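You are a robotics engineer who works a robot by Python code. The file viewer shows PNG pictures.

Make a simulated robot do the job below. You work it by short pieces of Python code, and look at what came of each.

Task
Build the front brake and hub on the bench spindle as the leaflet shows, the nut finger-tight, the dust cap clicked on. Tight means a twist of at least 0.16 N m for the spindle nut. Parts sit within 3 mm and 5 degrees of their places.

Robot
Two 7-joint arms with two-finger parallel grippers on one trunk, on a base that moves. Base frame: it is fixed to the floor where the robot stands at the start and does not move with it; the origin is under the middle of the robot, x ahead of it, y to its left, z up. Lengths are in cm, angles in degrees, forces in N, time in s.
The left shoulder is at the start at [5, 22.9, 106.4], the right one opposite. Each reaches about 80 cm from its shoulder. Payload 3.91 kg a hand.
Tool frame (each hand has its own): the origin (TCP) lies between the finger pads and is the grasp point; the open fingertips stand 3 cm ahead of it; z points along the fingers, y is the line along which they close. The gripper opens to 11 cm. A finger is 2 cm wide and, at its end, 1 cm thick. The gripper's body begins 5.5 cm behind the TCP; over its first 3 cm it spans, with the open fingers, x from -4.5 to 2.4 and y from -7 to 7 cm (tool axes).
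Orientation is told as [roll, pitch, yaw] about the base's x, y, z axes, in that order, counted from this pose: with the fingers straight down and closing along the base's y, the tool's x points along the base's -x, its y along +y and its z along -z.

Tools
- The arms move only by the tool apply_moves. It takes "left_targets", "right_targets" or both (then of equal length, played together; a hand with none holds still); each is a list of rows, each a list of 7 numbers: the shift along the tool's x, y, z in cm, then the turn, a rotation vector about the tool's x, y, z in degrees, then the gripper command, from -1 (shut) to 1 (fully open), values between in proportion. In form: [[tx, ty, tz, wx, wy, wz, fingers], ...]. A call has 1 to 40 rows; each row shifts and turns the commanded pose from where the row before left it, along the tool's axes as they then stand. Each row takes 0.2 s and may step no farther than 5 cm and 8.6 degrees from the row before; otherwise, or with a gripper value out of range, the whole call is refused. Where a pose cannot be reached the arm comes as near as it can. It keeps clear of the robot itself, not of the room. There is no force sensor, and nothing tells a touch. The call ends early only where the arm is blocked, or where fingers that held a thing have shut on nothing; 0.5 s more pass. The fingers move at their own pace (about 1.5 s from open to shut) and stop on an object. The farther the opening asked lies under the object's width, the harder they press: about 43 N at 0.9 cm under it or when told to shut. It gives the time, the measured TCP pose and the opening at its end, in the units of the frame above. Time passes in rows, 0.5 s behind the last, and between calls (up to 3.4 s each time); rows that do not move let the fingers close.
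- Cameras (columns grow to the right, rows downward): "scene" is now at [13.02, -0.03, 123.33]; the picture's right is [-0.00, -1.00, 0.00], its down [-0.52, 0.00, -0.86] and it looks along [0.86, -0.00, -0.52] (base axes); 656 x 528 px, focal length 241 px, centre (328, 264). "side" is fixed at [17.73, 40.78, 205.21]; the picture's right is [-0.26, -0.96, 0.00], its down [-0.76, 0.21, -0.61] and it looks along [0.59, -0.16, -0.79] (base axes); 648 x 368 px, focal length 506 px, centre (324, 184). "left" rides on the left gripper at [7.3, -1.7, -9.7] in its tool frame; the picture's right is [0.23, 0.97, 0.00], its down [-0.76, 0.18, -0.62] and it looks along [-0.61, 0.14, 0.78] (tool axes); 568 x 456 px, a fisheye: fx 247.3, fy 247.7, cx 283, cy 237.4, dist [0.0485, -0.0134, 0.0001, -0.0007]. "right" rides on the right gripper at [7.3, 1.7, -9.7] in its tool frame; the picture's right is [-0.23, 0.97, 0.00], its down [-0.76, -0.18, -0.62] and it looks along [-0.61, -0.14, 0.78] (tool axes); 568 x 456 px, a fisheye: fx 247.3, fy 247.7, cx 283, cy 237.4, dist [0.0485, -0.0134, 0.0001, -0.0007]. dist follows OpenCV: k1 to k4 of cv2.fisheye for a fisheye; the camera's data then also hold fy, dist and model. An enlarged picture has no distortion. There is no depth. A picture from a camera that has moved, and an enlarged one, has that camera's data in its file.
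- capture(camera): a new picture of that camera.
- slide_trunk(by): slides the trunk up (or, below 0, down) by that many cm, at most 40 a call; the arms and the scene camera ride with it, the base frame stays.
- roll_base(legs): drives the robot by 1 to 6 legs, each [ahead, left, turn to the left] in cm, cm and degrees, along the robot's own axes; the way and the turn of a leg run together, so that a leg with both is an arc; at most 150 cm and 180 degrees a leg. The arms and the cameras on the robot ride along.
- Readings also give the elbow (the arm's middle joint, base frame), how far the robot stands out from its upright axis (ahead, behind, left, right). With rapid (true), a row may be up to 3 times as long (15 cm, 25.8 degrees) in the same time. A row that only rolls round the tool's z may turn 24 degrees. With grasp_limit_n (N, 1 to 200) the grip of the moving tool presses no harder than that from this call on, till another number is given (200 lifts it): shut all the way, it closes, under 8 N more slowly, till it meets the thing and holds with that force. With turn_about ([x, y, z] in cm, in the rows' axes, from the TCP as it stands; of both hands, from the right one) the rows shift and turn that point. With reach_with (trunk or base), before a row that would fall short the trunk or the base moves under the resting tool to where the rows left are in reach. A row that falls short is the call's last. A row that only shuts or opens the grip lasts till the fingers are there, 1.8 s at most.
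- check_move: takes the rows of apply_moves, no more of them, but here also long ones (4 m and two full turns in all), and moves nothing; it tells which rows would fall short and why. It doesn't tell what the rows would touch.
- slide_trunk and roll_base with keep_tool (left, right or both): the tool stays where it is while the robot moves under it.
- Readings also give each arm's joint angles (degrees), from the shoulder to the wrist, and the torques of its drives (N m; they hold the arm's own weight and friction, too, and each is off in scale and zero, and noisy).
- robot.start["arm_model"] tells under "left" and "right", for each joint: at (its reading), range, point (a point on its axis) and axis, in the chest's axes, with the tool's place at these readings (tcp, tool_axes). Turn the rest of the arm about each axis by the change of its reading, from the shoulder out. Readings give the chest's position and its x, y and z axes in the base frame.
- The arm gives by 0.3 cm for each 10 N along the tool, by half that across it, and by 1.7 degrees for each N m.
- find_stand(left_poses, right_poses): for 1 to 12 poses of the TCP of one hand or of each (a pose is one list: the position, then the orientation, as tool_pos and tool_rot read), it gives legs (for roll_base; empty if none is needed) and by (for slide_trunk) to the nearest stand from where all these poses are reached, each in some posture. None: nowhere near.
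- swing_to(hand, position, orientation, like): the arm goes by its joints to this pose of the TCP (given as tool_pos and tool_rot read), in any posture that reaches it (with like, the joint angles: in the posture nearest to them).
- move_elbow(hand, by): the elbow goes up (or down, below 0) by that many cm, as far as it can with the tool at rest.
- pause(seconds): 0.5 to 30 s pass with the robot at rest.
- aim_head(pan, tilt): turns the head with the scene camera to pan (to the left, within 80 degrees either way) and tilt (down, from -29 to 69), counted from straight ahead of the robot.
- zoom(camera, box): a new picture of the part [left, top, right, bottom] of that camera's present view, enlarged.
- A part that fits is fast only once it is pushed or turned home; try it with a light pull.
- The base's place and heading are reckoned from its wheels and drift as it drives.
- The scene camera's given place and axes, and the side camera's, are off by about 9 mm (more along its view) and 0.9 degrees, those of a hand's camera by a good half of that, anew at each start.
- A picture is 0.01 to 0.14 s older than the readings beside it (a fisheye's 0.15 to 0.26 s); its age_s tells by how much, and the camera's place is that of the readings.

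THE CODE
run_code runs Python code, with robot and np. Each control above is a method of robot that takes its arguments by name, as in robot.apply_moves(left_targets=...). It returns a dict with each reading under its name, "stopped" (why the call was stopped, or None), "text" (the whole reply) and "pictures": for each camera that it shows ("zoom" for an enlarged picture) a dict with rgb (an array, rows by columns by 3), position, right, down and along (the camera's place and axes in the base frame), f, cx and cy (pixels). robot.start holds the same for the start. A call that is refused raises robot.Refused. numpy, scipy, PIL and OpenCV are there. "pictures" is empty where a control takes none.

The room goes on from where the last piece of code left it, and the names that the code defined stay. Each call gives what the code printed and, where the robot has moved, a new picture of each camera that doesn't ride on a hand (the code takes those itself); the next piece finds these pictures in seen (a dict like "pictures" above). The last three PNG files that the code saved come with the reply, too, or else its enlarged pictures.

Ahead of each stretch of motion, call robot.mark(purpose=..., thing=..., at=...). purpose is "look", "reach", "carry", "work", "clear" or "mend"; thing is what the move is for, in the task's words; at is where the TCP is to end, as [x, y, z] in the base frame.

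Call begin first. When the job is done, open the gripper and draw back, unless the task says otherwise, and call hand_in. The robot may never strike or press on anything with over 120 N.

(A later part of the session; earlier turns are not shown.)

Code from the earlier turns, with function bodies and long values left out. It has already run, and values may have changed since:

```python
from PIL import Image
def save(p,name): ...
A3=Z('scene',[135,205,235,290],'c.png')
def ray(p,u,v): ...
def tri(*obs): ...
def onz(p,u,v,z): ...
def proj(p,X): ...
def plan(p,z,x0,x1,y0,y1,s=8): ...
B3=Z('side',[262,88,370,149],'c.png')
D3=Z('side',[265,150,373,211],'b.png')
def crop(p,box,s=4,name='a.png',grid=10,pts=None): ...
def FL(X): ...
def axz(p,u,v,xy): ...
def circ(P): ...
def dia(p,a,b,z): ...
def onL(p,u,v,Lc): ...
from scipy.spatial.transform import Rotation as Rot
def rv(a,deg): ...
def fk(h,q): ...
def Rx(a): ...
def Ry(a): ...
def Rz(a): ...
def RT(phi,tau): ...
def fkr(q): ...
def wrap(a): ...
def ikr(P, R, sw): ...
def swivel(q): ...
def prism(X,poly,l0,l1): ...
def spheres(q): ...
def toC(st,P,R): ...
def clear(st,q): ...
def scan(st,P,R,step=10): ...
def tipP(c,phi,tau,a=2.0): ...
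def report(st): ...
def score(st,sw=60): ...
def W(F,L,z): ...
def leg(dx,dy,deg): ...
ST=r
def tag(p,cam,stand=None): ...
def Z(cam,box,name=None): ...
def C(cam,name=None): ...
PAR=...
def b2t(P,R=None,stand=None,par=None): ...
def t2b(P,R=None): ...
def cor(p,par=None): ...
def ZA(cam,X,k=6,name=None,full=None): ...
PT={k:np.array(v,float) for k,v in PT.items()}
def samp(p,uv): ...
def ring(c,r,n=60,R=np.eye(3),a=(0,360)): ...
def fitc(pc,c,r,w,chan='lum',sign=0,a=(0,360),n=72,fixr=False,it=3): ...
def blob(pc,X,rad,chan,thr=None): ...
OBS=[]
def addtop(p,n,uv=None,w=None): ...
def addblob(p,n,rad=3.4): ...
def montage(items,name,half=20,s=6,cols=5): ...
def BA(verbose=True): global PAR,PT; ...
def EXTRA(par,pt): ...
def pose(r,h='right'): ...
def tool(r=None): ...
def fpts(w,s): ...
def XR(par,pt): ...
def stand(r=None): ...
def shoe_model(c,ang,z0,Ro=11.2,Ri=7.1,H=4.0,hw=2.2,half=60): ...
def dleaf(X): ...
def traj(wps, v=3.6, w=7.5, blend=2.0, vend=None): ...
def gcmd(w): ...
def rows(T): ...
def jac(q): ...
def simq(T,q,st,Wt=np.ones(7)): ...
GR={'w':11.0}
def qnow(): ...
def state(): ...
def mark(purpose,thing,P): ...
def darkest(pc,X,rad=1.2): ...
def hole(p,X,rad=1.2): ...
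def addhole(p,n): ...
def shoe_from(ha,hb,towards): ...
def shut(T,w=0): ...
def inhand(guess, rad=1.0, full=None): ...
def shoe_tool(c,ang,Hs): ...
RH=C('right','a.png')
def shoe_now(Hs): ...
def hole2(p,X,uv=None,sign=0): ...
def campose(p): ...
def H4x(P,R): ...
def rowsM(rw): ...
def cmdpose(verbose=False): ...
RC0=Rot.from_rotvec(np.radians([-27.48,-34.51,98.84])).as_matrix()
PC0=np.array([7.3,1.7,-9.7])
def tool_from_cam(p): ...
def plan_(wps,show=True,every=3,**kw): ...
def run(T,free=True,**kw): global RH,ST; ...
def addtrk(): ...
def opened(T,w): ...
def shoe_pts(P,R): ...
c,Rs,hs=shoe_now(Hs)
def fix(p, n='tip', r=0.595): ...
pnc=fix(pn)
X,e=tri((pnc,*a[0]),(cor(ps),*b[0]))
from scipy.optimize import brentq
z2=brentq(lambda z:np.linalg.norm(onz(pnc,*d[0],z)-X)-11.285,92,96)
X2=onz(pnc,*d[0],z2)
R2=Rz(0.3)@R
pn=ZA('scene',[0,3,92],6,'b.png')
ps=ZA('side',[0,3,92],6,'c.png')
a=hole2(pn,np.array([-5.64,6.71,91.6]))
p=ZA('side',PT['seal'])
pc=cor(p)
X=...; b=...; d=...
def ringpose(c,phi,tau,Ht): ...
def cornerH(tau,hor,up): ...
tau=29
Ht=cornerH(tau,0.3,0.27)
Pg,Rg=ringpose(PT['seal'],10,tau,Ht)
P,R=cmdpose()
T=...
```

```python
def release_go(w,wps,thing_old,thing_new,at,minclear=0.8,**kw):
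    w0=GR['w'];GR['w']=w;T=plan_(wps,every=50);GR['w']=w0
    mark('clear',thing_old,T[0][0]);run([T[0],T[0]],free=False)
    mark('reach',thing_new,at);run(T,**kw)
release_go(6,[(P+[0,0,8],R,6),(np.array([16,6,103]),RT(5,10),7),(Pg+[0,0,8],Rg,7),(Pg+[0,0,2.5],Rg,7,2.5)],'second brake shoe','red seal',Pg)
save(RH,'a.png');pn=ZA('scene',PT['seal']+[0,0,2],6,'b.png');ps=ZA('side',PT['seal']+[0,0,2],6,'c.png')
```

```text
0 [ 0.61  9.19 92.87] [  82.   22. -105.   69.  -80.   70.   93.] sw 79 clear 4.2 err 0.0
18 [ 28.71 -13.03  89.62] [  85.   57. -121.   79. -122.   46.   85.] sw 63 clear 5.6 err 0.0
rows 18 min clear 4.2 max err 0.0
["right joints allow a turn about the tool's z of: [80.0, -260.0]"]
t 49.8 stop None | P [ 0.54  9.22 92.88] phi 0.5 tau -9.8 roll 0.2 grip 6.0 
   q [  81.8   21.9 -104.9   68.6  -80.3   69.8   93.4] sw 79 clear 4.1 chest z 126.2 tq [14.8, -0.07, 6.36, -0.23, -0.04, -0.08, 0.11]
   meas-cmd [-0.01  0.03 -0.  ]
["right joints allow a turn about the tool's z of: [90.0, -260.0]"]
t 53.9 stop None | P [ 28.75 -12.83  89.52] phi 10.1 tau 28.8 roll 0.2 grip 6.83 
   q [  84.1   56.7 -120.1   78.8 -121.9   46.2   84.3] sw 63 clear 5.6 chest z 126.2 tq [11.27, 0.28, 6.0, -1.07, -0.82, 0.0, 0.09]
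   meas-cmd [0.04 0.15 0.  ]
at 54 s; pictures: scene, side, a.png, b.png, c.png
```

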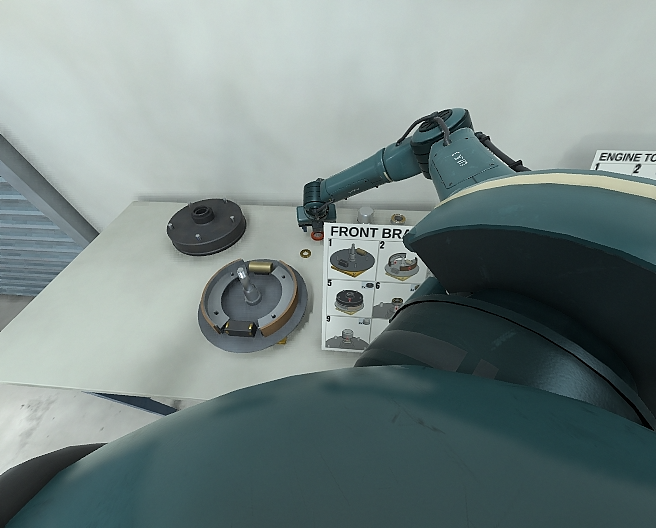

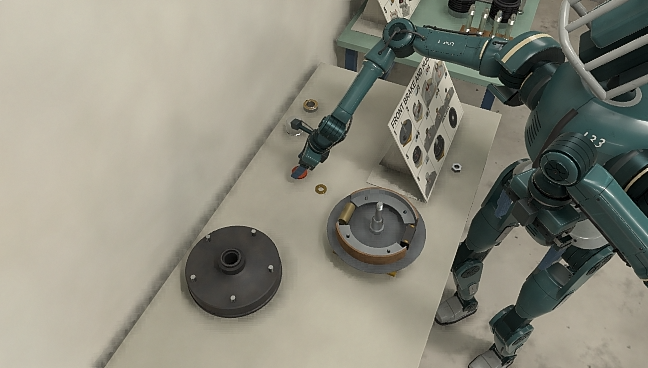

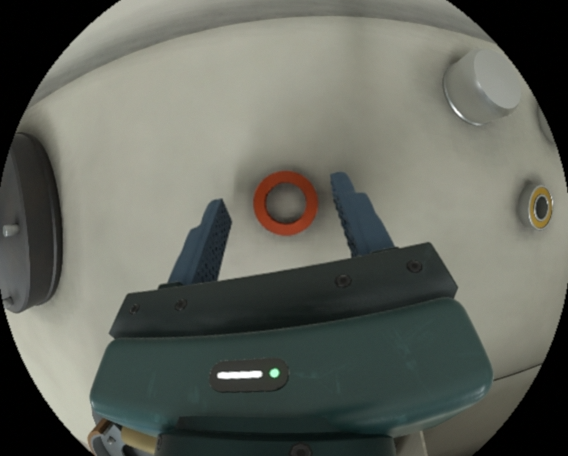

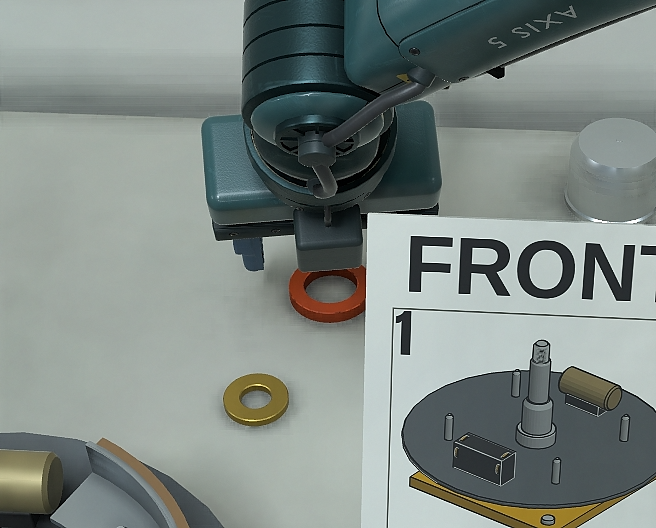

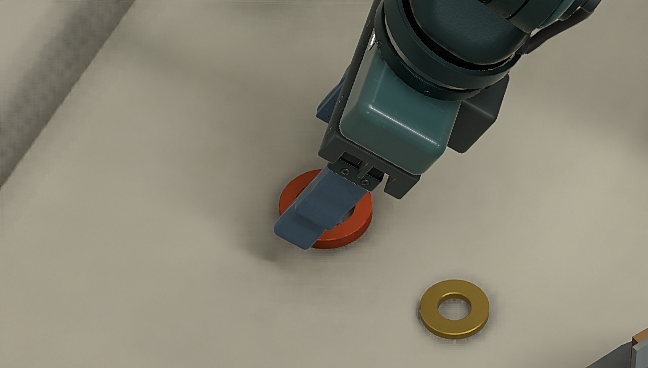

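```python
def hc(p,PR=None):
    P,R=PR or cmdpose();e=PAR['right'];Rc=R@RC0;q=dict(p);Rr=Rc@Rot.from_rotvec(np.radians(e[3:])).as_matrix()
    q.update(position=P+R@PC0+Rc@e[:3],right=Rr[:,0],down=Rr[:,1],along=Rr[:,2]);return q
def bysize(pc,c,r,rtrue): return pc['position']+(c-pc['position'])*rtrue/r
ph=ZA('right',PT['seal'],4,full=RH);pc=hc(ph)
c,r,e,E=fitc(pc,PT['seal']+[0,0,0.38],2.4,0.4,'red',-1);print(c,r,e,bysize(pc,c,r,2.4))
ci,ri,e,Ei=fitc(pc,c,1.55,0.3,'red',1);print(ci,ri)
crop(ph,[84,84,484,484],2,'a.png',0,[E,Ei])
# seal top circle and lower outline in the earlier side view
pc=cor(D3);X=PT['seal'];d=X-pc['position'];az=np.degrees(np.arctan2(d[1],d[0]));dh=np.r_[d[:2],0]/np.linalg.norm(d[:2])
for n,r_,ch in(('seal',2.4,'red'),('wash',1.75,'gold')):
    X=PT[n];d=X-pc['position']
    f=fitc(pc,X,r_,0.45,ch,-1,a=(az-85,az+85));b=fitc(pc,X,r_,0.45,ch,-1,a=(az+95,az+265));print(n,f[:2],b[:2],((f[0]-b[0])@dh)*abs(d[2])/np.linalg.norm(d[:2]))
print(tri((cor(D3),*OBS[[o[1] for o in OBS].index('seal')][2]),(hc(ph),*proj(hc(ph),c-[0,0,0.38])[0])))
P,R=cmdpose();crop(ps,[250,150,400,270],6,'b.png',10,[proj(cor(ps),P+fpts(6.83,1)@R.T)]);
```

```text
[ 29.73 -12.96  84.66] 2.383304841665154 0.0006741479327532218 [ 29.72 -12.95  84.53]
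[ 29.72 -12.96  84.66] 1.522538009749961
seal (array([ 29.76, -13.14,  84.28]), np.float64(2.3928162831956152)) (array([ 29.48, -12.63,  84.28]), np.float64(2.3700286836710616)) 0.7027430263874374
wash (array([21.02, -9.93, 84.11]), np.float64(1.7352055406631948)) (array([21.02, -9.93, 84.11]), np.float64(1.7475502623632755)) -0.0011305157976590817
(array([ 29.7 , -12.96,  84.13]), [0.03, 0.03])
at 54 s; pictures: a.png, b.png
```

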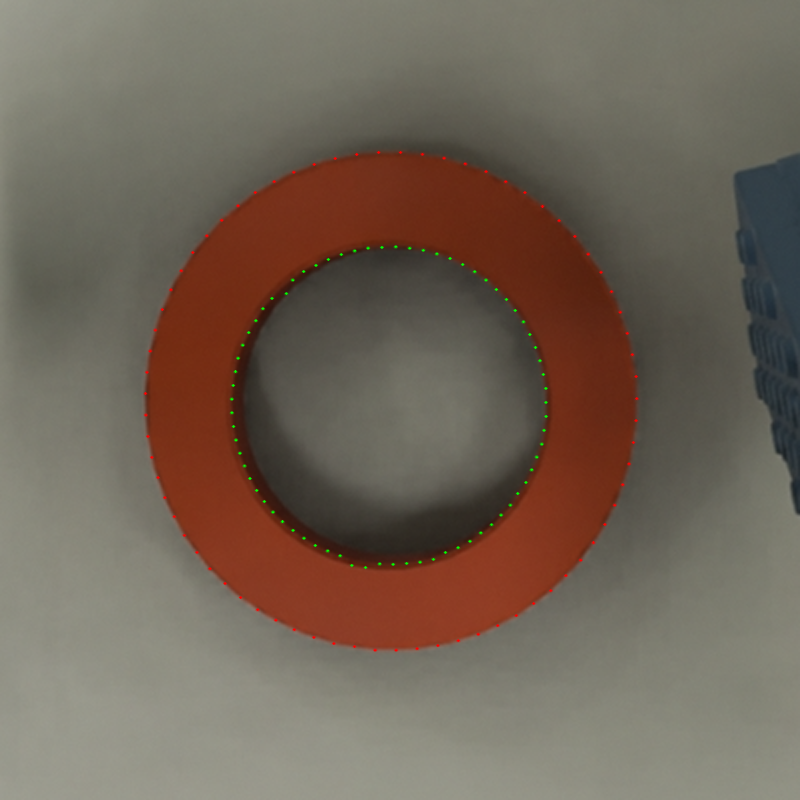

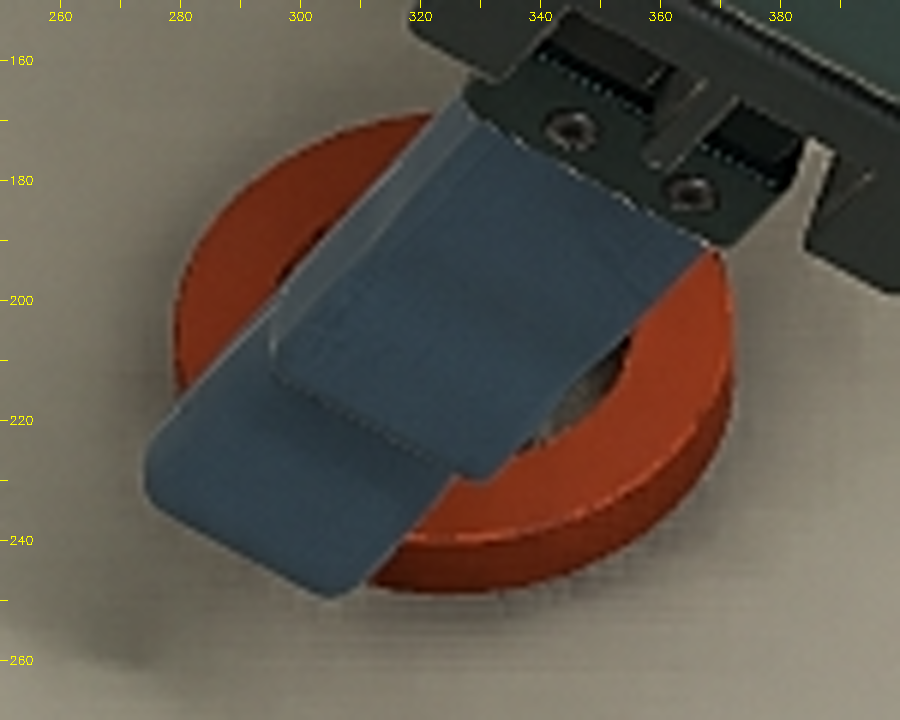

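```python
cs=np.array([29.71,-12.96,84.18]);Pg,Rg=ringpose(cs,10,tau,Ht)
T=shut(plan_([(Pg,Rg,6.2,1.0)],every=10));run(T,free=False,grasp_limit_n=22)
ph=ZA('right',cs,3,full=RH);pc=hc(ph);c,r,e,E=fitc(pc,cs+[0,0,0.35],2.4,0.4,'red',-1);print(c,r,e);crop(ph,[0,0,568,568],1.4,'a.png',0,[E])
P,R=cmdpose();HS=R.T@(c-P);print(HS)
```

```text
0 [ 28.7  -12.99  89.61] [  84.   57. -120.   79. -122.   46.   85.] sw 63 clear 5.6 err 0.0
5 [ 28.79 -13.12  87.03] [  81.   55. -121.   76. -123.   43.   86.] sw 61 clear 4.8 err 0.0
rows 5 min clear 4.8 max err 0.0
["right joints allow a turn about the tool's z of: [90.0, -270.0]"]
t 56.1 stop None | P [ 28.67 -13.04  87.14] phi 9.9 tau 29.2 roll 0.0 grip 4.66 
   q [  81.7   54.4 -122.3   76.  -123.7   42.7   87.8] sw 60 clear 4.7 chest z 126.2 tq [10.38, -0.02, 4.61, -1.09, -0.39, -0.23, 0.08]
   meas-cmd [-0.12  0.18  0.11]
[ 29.78 -12.95  84.53] 2.3923951165706505 0.004719723449597035
[-0.34  0.    2.67]
at 56 s; pictures: scene, side, a.png
```

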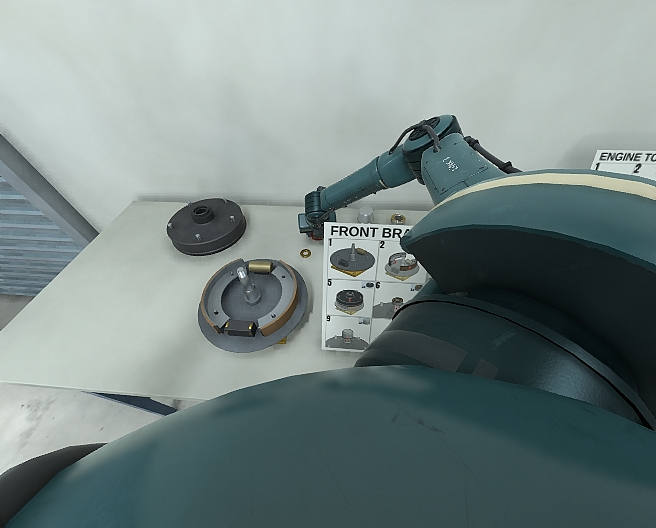

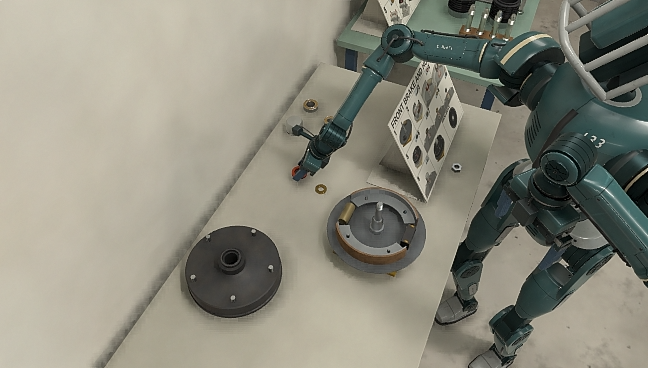

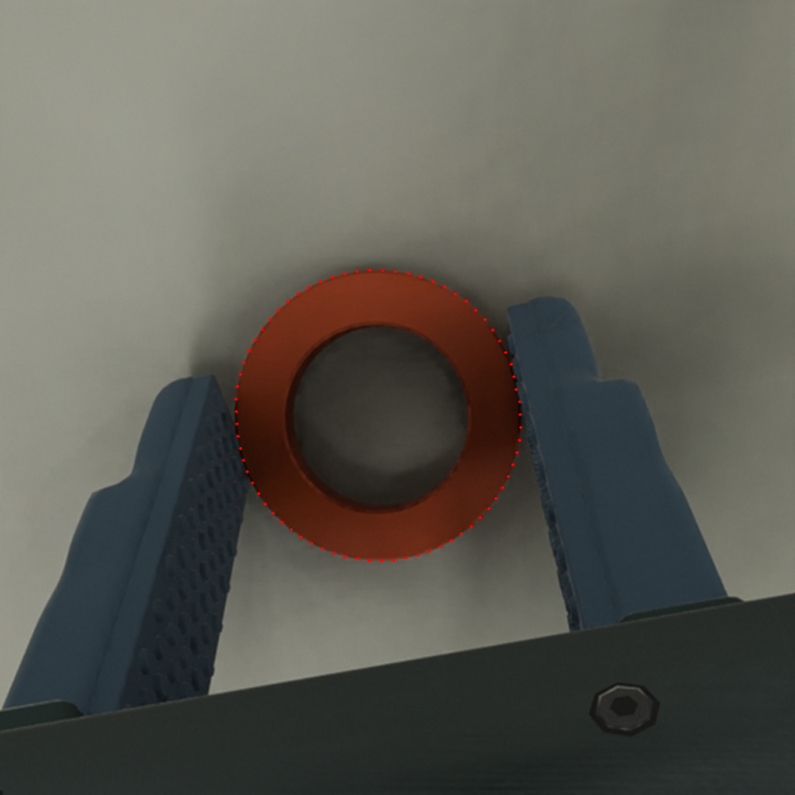

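```python
Pp,Rp=ringpose([0,0,91.4],5,tau,HS);Ph=Pp+[0,0,11]
mark('carry','red seal',Pp)
T=plan_([(P+[0,0,6],R,0,2.5),(Ph+[7,-2,2.5],Rp,0),(Ph+[0,0,2],Rp,0,3),(Ph,Rp,0,1.5)],every=30);run(T)
def align(Htop,r,chan,sign,name='a.png',w=0.3,tiptop=None,a=(0,360)):
    P,R=cmdpose();c0=P+R@Htop;ph=ZA('right',c0,4,full=RH);pc=hc(ph)
    c,rr,e,E=fitc(pc,c0,r,w,chan,sign,a=a);t,rt,et,Et=fitc(pc,PT['tip'],0.595,0.3,'lum',-1,it=4)
    print('part',c,round(rr,3),round(e,3),'in tool',R.T@(c-P),'| tip',t,round(rt,3),round(et,3),'| move',(t-c)[:2])
    crop(ph,[34,34,534,534],1.6,name,0,[E[::2],Et[::2]]);return c,t
c,t=align(HS,2.39,'red',-1)
pn=ZA('scene',[0,0,100],6,'b.png');ps=ZA('side',[0,0,100],6,'c.png')
```

```text
0 [ 28.79 -13.12  87.03] [  82.   54. -122.   75. -123.   42.   87.] sw 60 clear 4.8 err 0.0
17 [ -0.99  -0.08 104.9 ] [ 100.   31. -110.  115. -111.   91.  130.] sw 74 clear 11.6 err 0.0
rows 17 min clear 3.7 max err 0.0
["right joints allow a turn about the tool's z of: [50.0, -310.0]"]
t 59.8 stop None | P [ -0.91   0.02 104.96] phi 5.2 tau 29.2 roll -0.3 grip 4.66 
   q [  99.4   31.2 -109.5  115.7 -111.9   91.7  130.3] sw 75 clear 11.5 chest z 126.3 tq [11.32, -0.55, 6.25, -0.37, -0.8, 0.42, 0.05]
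   meas-cmd [0.07 0.09 0.08]
part [  0.02   0.02 102.42] 2.393 0.003 in tool [-0.33 -0.    2.67] | tip [  0.03  -0.08 101.09] 0.581 0.002 | move [ 0.01 -0.1 ]
at 60 s; pictures: scene, side, a.png, b.png, c.png
```

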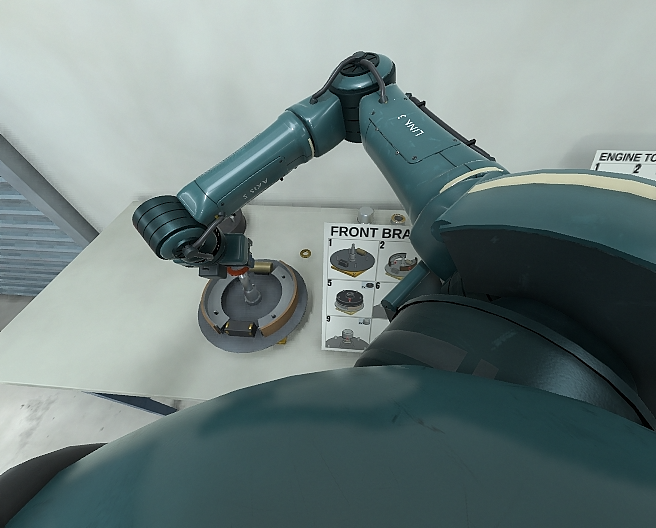

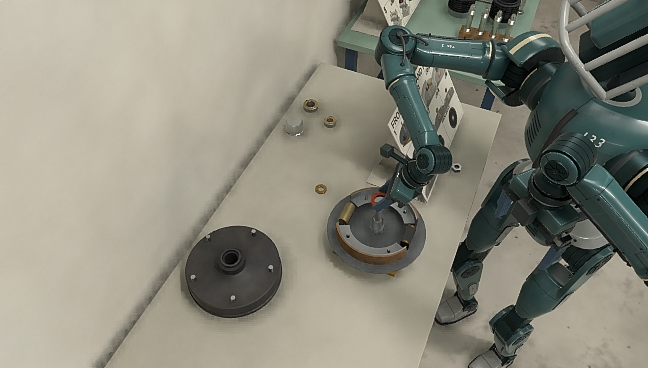

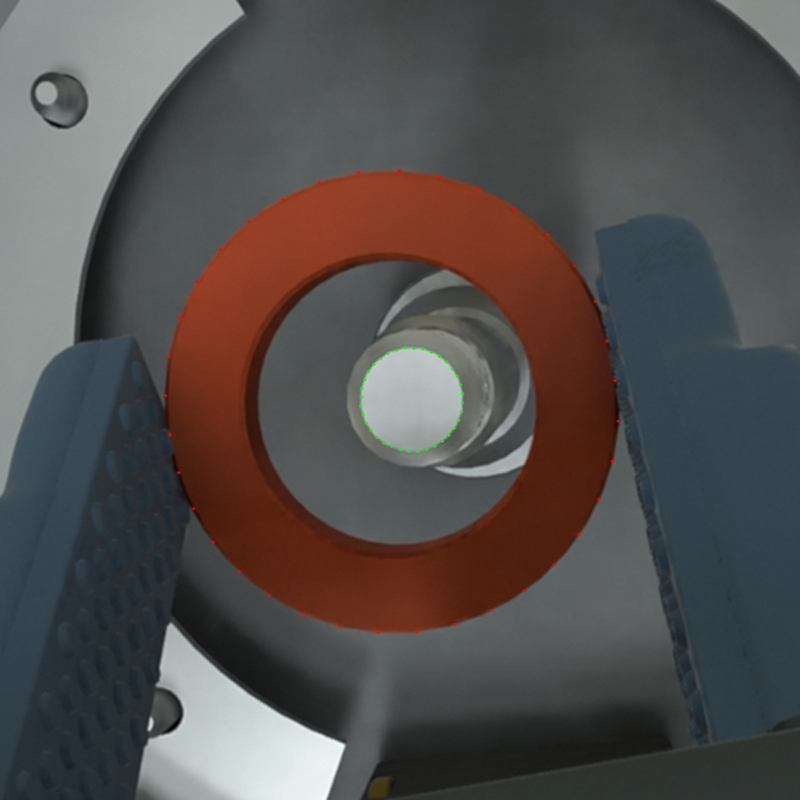

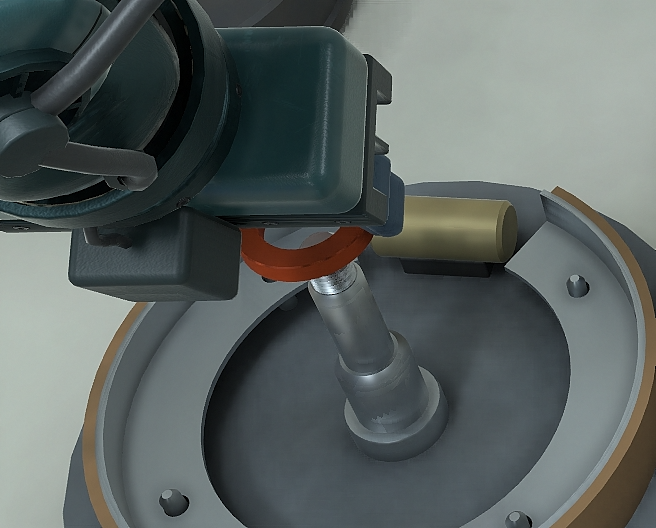

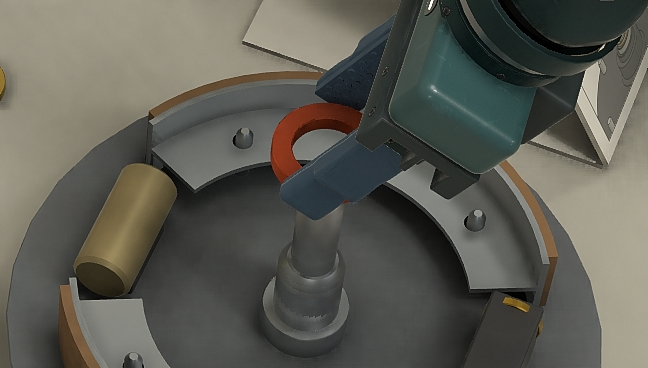

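```python
P,R=cmdpose();d=np.array([0.0,-0.07,0])
T=plan_([(P+d+[0,0,-1],R,0,1.5),(P+d+[0,0,-7],R,0,1.8),(P+d+[0,0,-8.3],R,0,0.6),(P+d+[0,0,-11.2],R,0,0.8)],every=30);run(T,free=False)
P,R=cmdpose();c0=P+R@HS;ph=ZA('right',c0,3,'a.png',full=RH);print(c0,fitc(hc(ph),c0,2.39,0.3,'red',-1)[:3])
pn=ZA('scene',[0,0,93],6,'b.png');ps=ZA('side',[0,0,93],6,'c.png')
```

```text
0 [ -0.98  -0.07 104.92] [  99.   31. -110.  116. -112.   92.  130.] sw 75 clear 11.4 err 0.0
12 [-0.98 -0.14 93.72] [  87.   27. -117.  108. -125.   84.  136.] sw 74 clear 4.1 err 0.0
rows 12 min clear 4.1 max err 0.0
["right joints allow a turn about the tool's z of: [70.0, -320.0]"]
t 62.5 stop None | P [-0.91 -0.04 93.83] phi 5.2 tau 29.5 roll -0.3 grip 4.66 
   q [  87.6   27.2 -117.5  108.8 -124.8   83.9  135.8] sw 74 clear 4.2 chest z 126.1 tq [9.11, -1.44, 4.47, 0.34, 0.41, -0.5, 0.1]
   meas-cmd [0.04 0.   0.17]
[ 0.02 -0.05 91.22] (array([ 0.01, -0.05, 91.22]), np.float64(2.400825777325228), 0.003059760295649916)
at 63 s; pictures: scene, side, a.png, b.png, c.png
```

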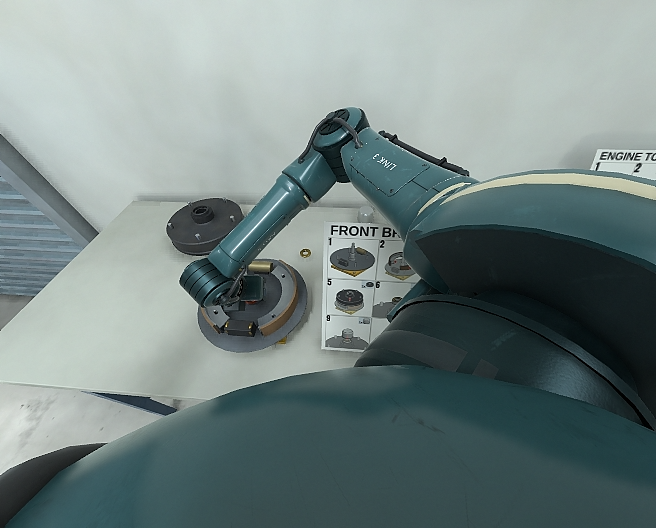

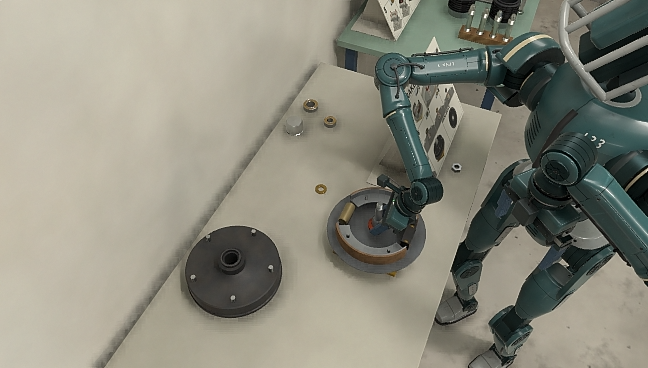

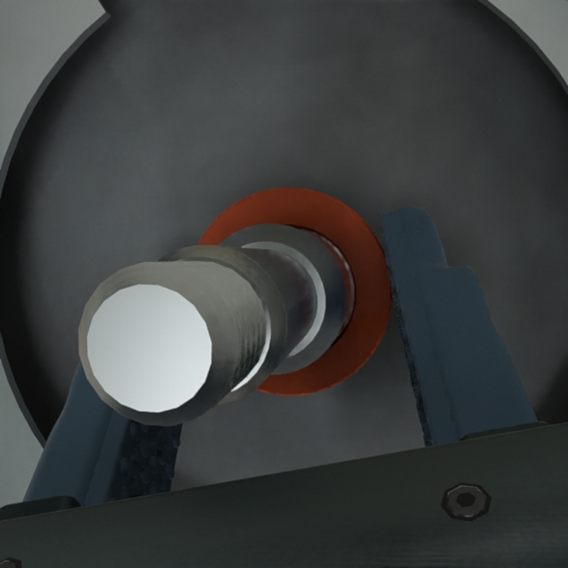

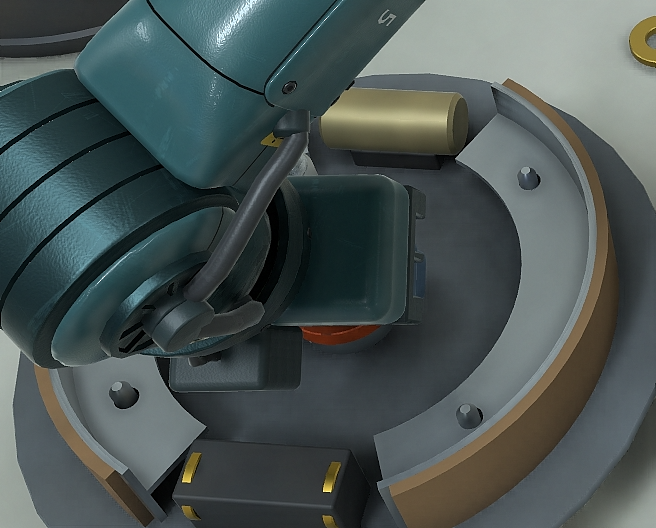

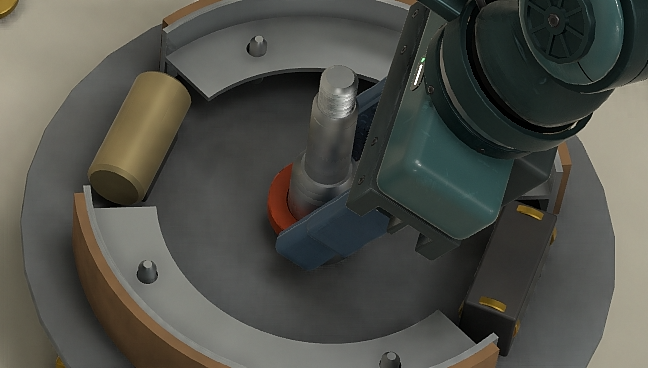

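```python
def minclear(T):
    st=stand();S=simq(T,qnow(),st);return min(clear(st,s[0]) for s in S),max(s[1] for s in S)
def release_go(w,wps,thing_old,thing_new,at,mc=1.0,**kw):
    w0=GR['w'];GR['w']=w;T=plan_(wps,every=50);GR['w']=w0;c_,e_=minclear(T);assert c_>mc and e_<0.3
    mark('clear',thing_old,T[0][0]);run([T[0],T[0]],free=False)
    mark('reach',thing_new,at);run(T,**kw)
Ht=cornerH(tau,0.2,0.55)
cb=PT['big']+[0.05,-0.05,-0.8];Pg,Rg=ringpose(cb,0,tau,Ht)
release_go(6.4,[(P+[-0.3,0,11.5],R,6.5),(np.array([20,-6,105]),RT(3,tau),7.2),(Pg+[-1,1,9],Rg,7.2),(Pg+[0,0,3],Rg,7.2,2.5)],'red seal','large bearing',Pg)
save(RH,'b.png')
ph=ZA('right',PT['big'],4,full=RH);pc=hc(ph)
c,r,e,E=fitc(pc,PT['big'],2.3,0.25,'gold',-1);ci,ri,ei,Ei=fitc(pc,c,1.8,0.25,'gold',1);print(c,r,e,ci,ri);crop(ph,[84,84,484,484],2,'a.png',0,[E,Ei])
s_=fitc(cor(B3),PT['big'],2.3,0.25,'gold',-1);si=fitc(cor(B3),PT['big'],1.8,0.25,'gold',1);print(s_[:2],si[:2],bysize(pc,c,r+ri,s_[1]+si[1]),tri((pc,*proj(pc,c)[0]),(cor(B3),*proj(cor(B3),s_[0])[0])))
pn=ZA('scene',[0,0,93],6,'c.png')
```

```text
0 [-0.98 -0.14 93.72] [  87.   27. -117.  109. -124.   84.  136.] sw 74 clear 4.1 err 0.0
25 [ 38.09 -40.81  90.17] [  87.   81. -130.   65.  -96.   29.   47.] sw 52 clear 7.0 err 0.0
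rows 25 min clear 4.1 max err 0.0
["right joints allow a turn about the tool's z of: [70.0, -320.0]"]
t 63.3 stop None | P [-1.15 -0.09 93.69] phi 5.2 tau 29.0 roll -0.3 grip 6.38 
   q [  87.4   27.3 -117.5  108.7 -124.7   83.5  135.8] sw 74 clear 4.0 chest z 126.1 tq [12.27, -0.07, 6.32, 0.28, -0.66, 0.44, -0.01]
   meas-cmd [-0.16  0.04  0.  ]
["right joints allow a turn about the tool's z of: [120.0, -220.0]"]
t 68.8 stop None | P [ 37.89 -40.8   90.16] phi 0.2 tau 28.8 roll -0.3 grip 7.16 
   q [  80.7   81.3 -121.9   64.1  -96.    28.9   45.8] sw 54 clear 7.1 chest z 126.6 tq [7.03, 1.34, 5.08, -1.75, -0.55, -0.5, 0.13]
   meas-cmd [-0.13 -0.08  0.03]
[ 39.06 -40.98  85.4 ] 2.3301461617831 0.002997563240991763 [ 39.06 -40.99  85.4 ] 1.7604204999794733
(array([ 38.86, -40.75,  85.4 ]), np.float64(2.3369724574764055)) (array([ 38.86, -40.75,  85.4 ]), np.float64(1.7781507111660277)) [ 39.06 -40.97  85.3 ] (array([ 39.02, -40.97,  85.15]), [0.04, 0.04])
at 69 s; pictures: scene, side, b.png, a.png, c.png
```

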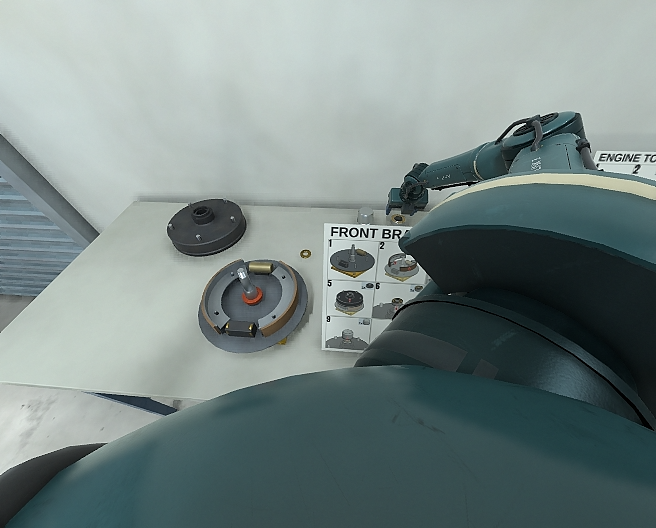

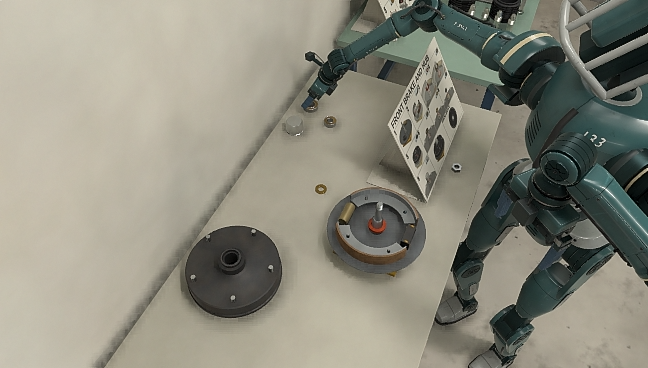

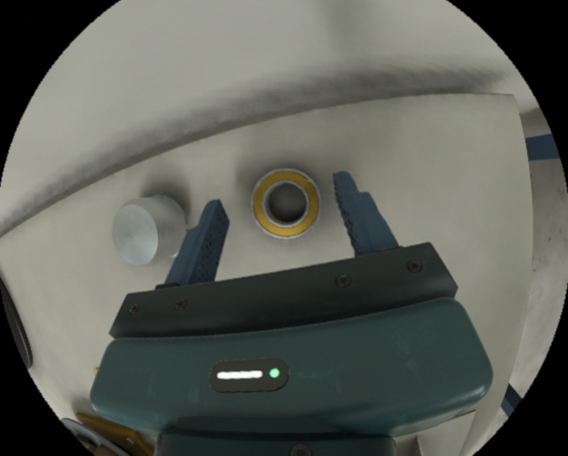

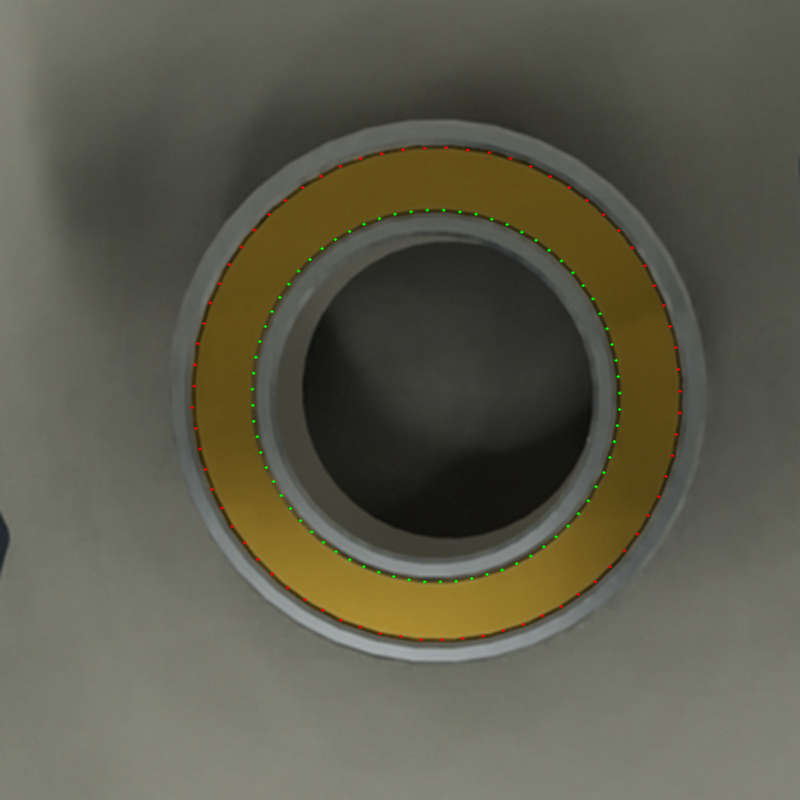

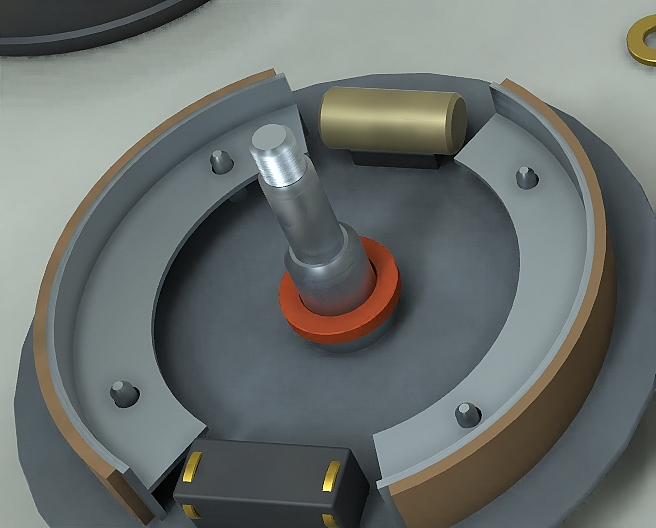

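```python
pnc=fix(pn);az=np.degrees(np.arctan2(-pnc['position'][1],-pnc['position'][0]))
f=fitc(pnc,[0,0,90.7],2.4,0.3,'red',-1,a=(az+105,az+255),fixr=True);print('seal underside',axz(pnc,*proj(pnc,f[0])[0],[0,0]))
cb=np.array([39.05,-40.97,84.55]);Pg,Rg=ringpose(cb,0,tau,Ht)
T=shut(plan_([(Pg,Rg,6.6,1.2)],every=10));run(T,free=False,grasp_limit_n=35)
ph=ZA('right',cb,3,full=RH);pc=hc(ph);c,r,e,E=fitc(pc,cb+[0,0,0.75],2.34,0.25,'gold',-1);print(c,r,e)
P,R=cmdpose();HB=R.T@(c-P);print(HB)
assert 4.85<ST['right_grip_width']<5.3 and e<0.02
Pp,Rp=ringpose([0,0,92.9],5,tau,HB);Ph=Pp+[0,0,10.3]
mark('carry','large bearing',Pp)
T=plan_([(P+[-1,0,9],R,0,2.5),(np.array([22,-7,105]),RT(3,tau),0),(Ph+[5,-1,2],Rp,0),(Ph+[0,-0.05,1.8],Rp,0,3),(Ph+[0,-0.05,0],Rp,0,1.5)],every=30);assert minclear(T)[0]>1.5;run(T)
c,t=align(HB,2.34,'gold',-1,w=0.2)
```

```text
fix scene [0.02 0.02 0.  ] 0.597 0.004
seal underside [ 0.03 -0.04 90.76]
0 [ 38.08 -40.8   90.16] [  80.   81. -122.   64.  -97.   29.   47.] sw 54 clear 7.0 err 0.0
5 [ 38.22 -40.97  87.12] [  75.   77. -124.   58.  -90.   23.   45.] sw 46 clear 6.0 err 0.0
rows 5 min clear 6.0 max err 0.0
["right joints allow a turn about the tool's z of: [120.0, -220.0]"]
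t 71.1 stop None | P [ 38.16 -40.89  87.14] phi 0.1 tau 28.8 roll 0.0 grip 5.07 
   q [  74.4   76.7 -122.6   58.5  -90.3   23.7   44.3] sw 47 clear 6.1 chest z 126.6 tq [7.39, 2.03, 4.46, -2.4, -0.57, -0.57, 0.09]
   meas-cmd [-0.04  0.11  0.09]
[ 38.91 -40.96  85.3 ] 2.351953477089084 0.00574910276605789
[-0.27 -0.01  1.92]
0 [ 38.22 -40.97  87.12] [  74.   77. -123.   58.  -91.   23.   45.] sw 47 clear 6.0 err 0.0
25 [ -0.69  -0.12 105.02] [  94.   33. -105.  116. -115.   95.  129.] sw 80 clear 10.1 err 0.0
rows 25 min clear 6.0 max err 0.0
["right joints allow a turn about the tool's z of: [50.0, -310.0]"]
t 76.5 stop None | P [ -0.69  -0.22 104.96] phi 4.8 tau 28.9 roll -0.2 grip 5.07 
   q [  95.5   32.8 -104.9  115.5 -113.9   95.2  128.5] sw 79 clear 10.1 chest z 126.2 tq [11.83, -0.91, 6.96, -0.66, -0.95, 0.45, 0.03]
   meas-cmd [ 0.05 -0.12 -0.01]
part [ -0.02  -0.06 103.22] 2.361 0.005 in tool [-0.29 -0.01  1.92] | tip [  0.03   0.01 101.09] 0.589 0.002 | move [0.05 0.07]
at 76 s; pictures: scene, side, a.png
```

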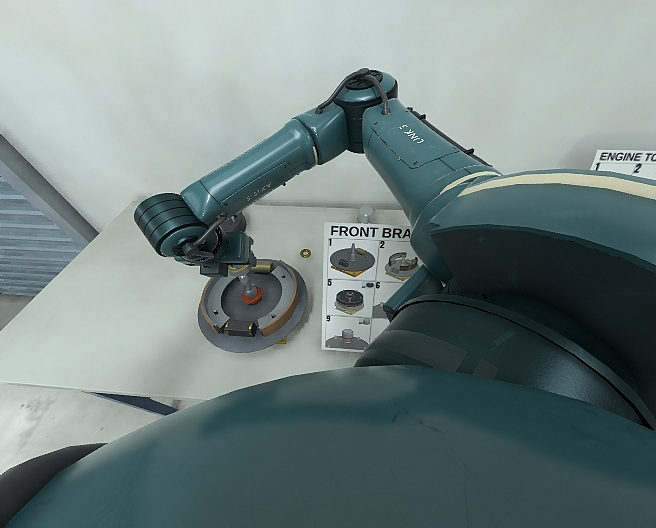

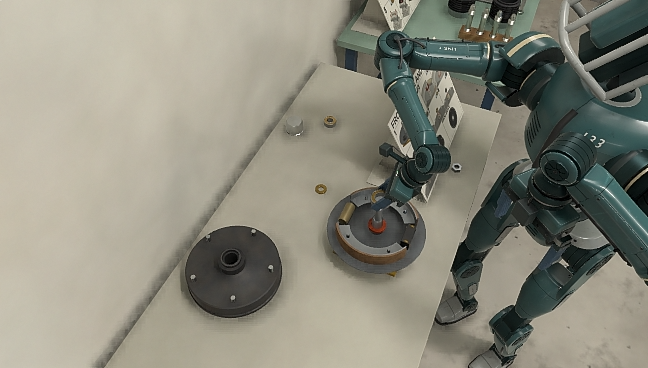

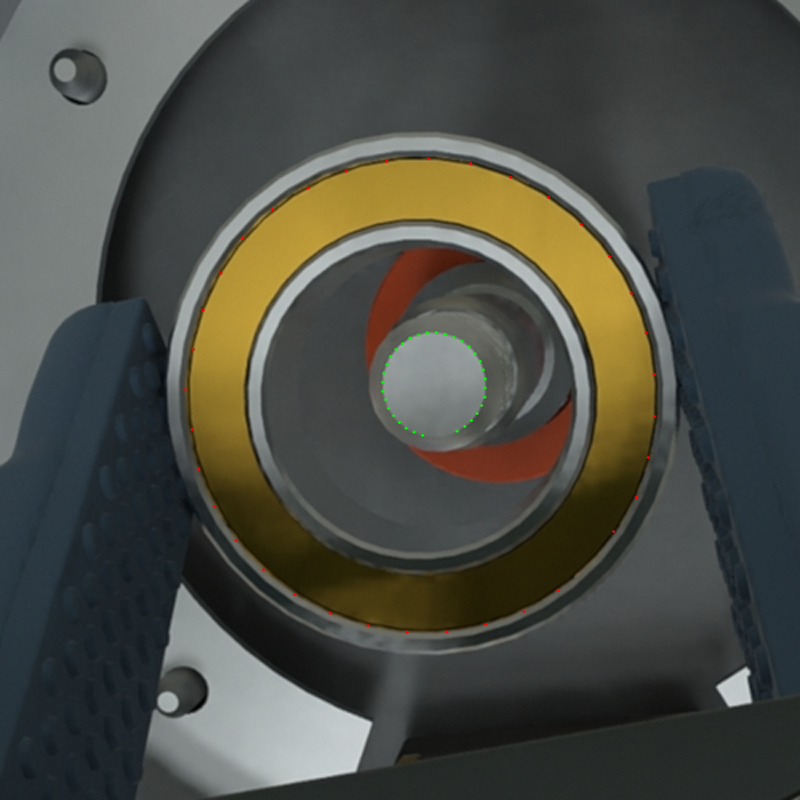

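```python
P,R=cmdpose();d=np.array([0.05,0.05,0])
T=plan_([(P+d+[0,0,-1],R,0,1.5),(P+d+[0,0,-6.8],R,0,1.8),(P+d+[0,0,-8.2],R,0,0.6),(P+d+[0,0,-10.6],R,0,0.8)],every=30);run(T,free=False)
pn=ZA('scene',[0,0,93],6,'b.png');ps=ZA('side',[0,0,93],6,'c.png')
pd1=ZA('side',[30.5,25,90],5);pd2=ZA('scene',[30.5,25,90],6)
Image.fromarray(np.vstack([np.asarray(pd1['rgb'])[:,:648],np.asarray(pd2['rgb'])[:,:648]]).astype(np.uint8)).save('a.png')
```

```text
0 [ -0.69  -0.13 105.03] [  96.   33. -105.  116. -114.   95.  129.] sw 80 clear 10.1 err 0.0
12 [-0.64 -0.08 94.43] [  84.   29. -113.  109. -126.   87.  133.] sw 78 clear 3.2 err 0.0
rows 12 min clear 3.2 max err 0.0
["right joints allow a turn about the tool's z of: [70.0, -320.0]"]
t 79.1 stop None | P [-0.62 -0.08 94.86] phi 4.7 tau 29.2 roll 0.2 grip 5.07 
   q [  84.7   29.3 -112.3  108.9 -125.8   87.3  132.6] sw 78 clear 3.6 chest z 126.3 tq [10.21, -1.65, 5.62, -0.49, -0.66, -1.02, 0.07]
   meas-cmd [-0.04 -0.01  0.43]
at 79 s; pictures: scene, side, b.png, c.png, a.png
```

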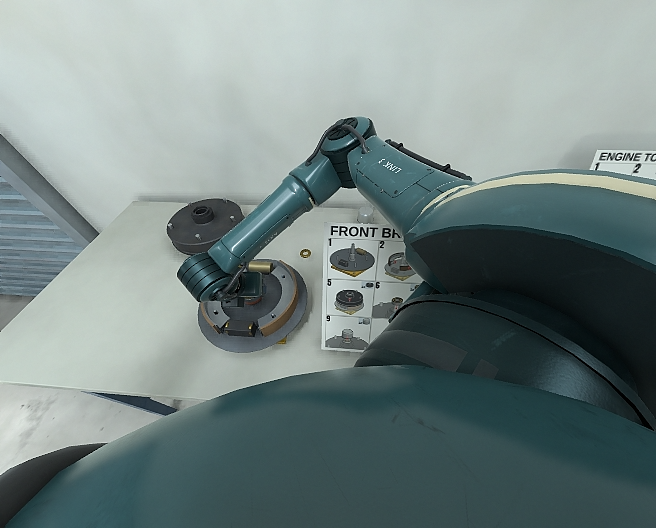

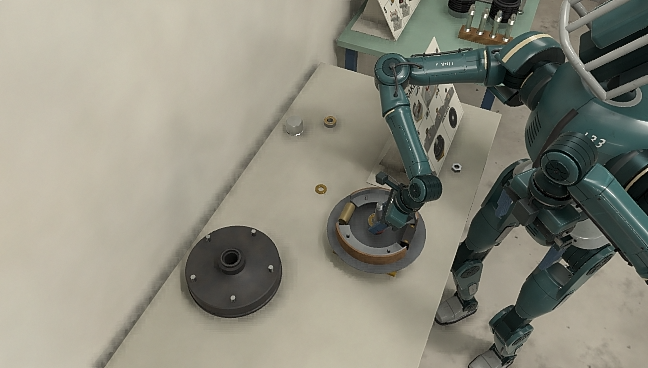

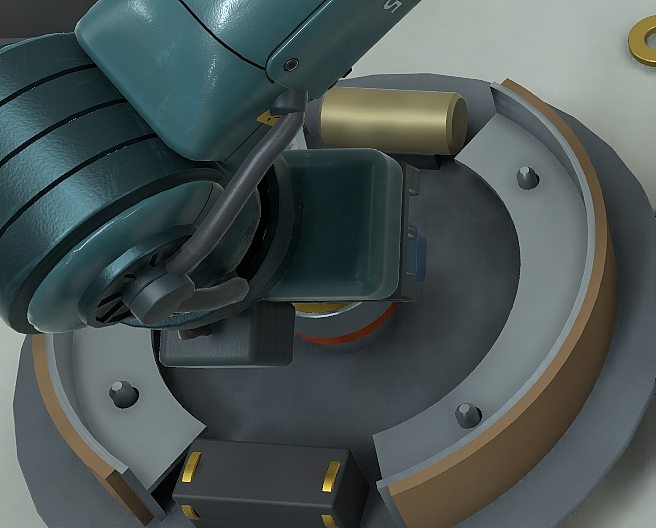

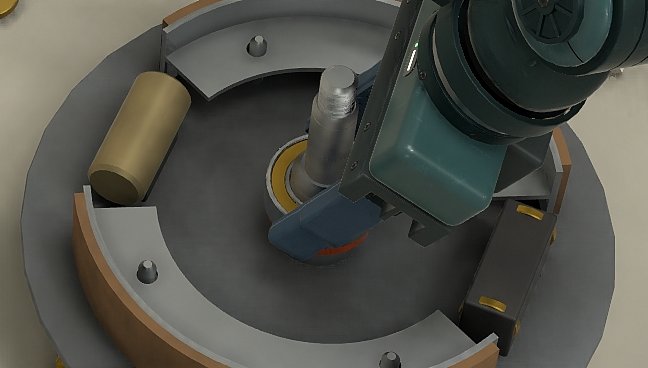

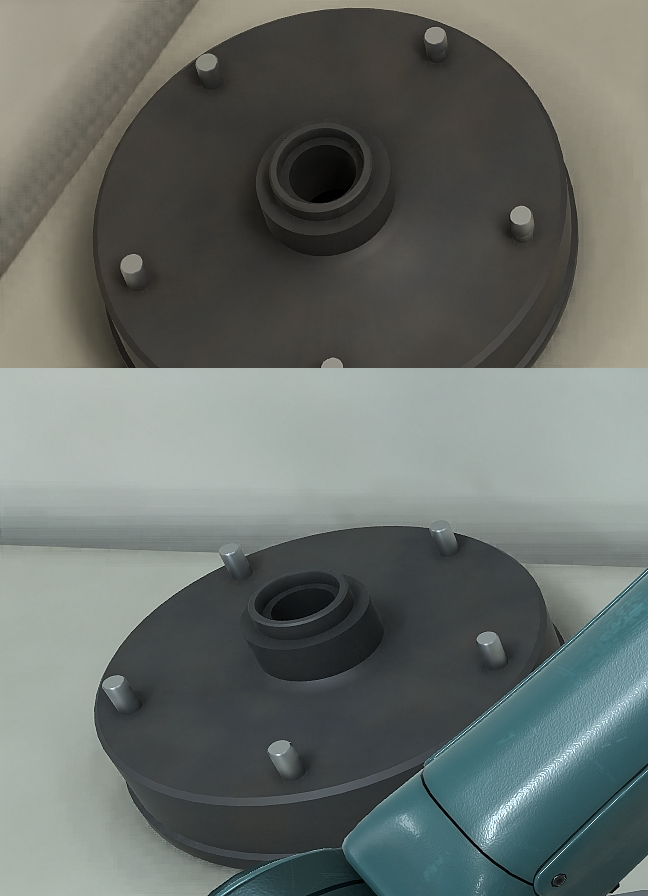

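```python
c1_,c2_=cor(pd1),cor(pd2);SD=[]
for a,b in (((207,63),(441,159)),((435,38),(487,269)),((520,216),(279,378)),((132,265),(229,181))):
    X,_=tri((c1_,*a),(c2_,*b));u=[proj(pc,fitc(pc,X,0.45,0.15,'lum',-1)[0])[0] for pc in(c1_,c2_)];X,e=tri((c1_,*u[0]),(c2_,*u[1]));SD.append(X);print(X,e)
cd,rs=circ(SD);print(cd,rs,[round(np.degrees(np.arctan2(*(X[:2]-cd)[::-1]))%72,1) for X in SD])
print('boss top',axz(c1_,320,166,cd),axz(c2_,298,230,cd),axz(cor(A3),324,178,cd))
def drum_model(c,z0): return [ring([c[0],c[1],z0+h],r_,n) for h,r_,n in ((8.2,2.7,30),(8.2,2.2,30),(7.3,2.7,30),(7.3,3.5,30),(4.9,3.5,30),(4.9,12,60),(0,12.5,60))]
ims=[crop(pc,[0,0,648,528],1.2,None,0,[proj(pc,m) for m in drum_model(cd,83.9)]) for pc in (cor(A3),c2_)];Image.fromarray(np.hstack(ims)).save('a.png')
print(stand())
for st in [(-42,L,psi,126.3) for L in(0,10,20) for psi in(50,35)]:
    print(st,[(t_,[(sw,round(clear(st,q),1).item(),round(q[3]).__int__()) for sw in (60,80) for q in ikr(*toC(st,*tipP([cd[0],cd[1],90.2],25,t_)),sw) if q[5]>0]) for t_ in(0,15,29)])
```

```text
[39.56 21.58 90.86] [0.0, 0.0]
[29.37 15.15 90.93] [0.02, 0.02]
[20.11 22.86 90.97] [0.02, 0.02]
[36.6  33.24 90.87] [0.01, 0.01]
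[30.04 25.37] 10.240996532046706 [np.float64(50.3), np.float64(50.2), np.float64(50.2), np.float64(50.2)]
boss top [30.06 25.38 92.79] [30.03 25.38 92.69] [30.07 25.46 92.83]
(np.float64(-41.64605066620233), np.float64(-23.74158374732159), np.float64(49.468484187751635), np.float64(126.33))
(-42, 0, 50, 126.3) [(0, []), (15, [(60, 14.3, 33), (80, 12.2, 33)]), (29, [(60, 12.7, 56), (80, 8.6, 56)])]
(-42, 0, 35, 126.3) [(0, []), (15, []), (29, [])]
(-42, 10, 50, 126.3) [(0, [(60, 19.4, 34), (80, 17.5, 34)]), (15, [(60, 16.9, 61), (80, 12.6, 61)]), (29, [(60, 15.3, 76), (80, 9.9, 76)])]
(-42, 10, 35, 126.3) [(0, []), (15, [(60, 16.9, 31), (80, 14.9, 31)]), (29, [(60, 14.3, 56), (80, 10.5, 56)])]
(-42, 20, 50, 126.3) [(0, [(60, 22.0, 55), (80, 18.5, 55)]), (15, [(60, 19.3, 75), (80, 14.2, 75)]), (29, [(60, 16.9, 86), (80, 10.8, 86)])]
(-42, 20, 35, 126.3) [(0, [(60, 23.4, 21), (80, 22.2, 21)]), (15, [(60, 18.8, 56), (80, 15.3, 56)]), (29, [(60, 16.2, 72), (80, 11.3, 72)])]
at 79 s; pictures: a.png
```

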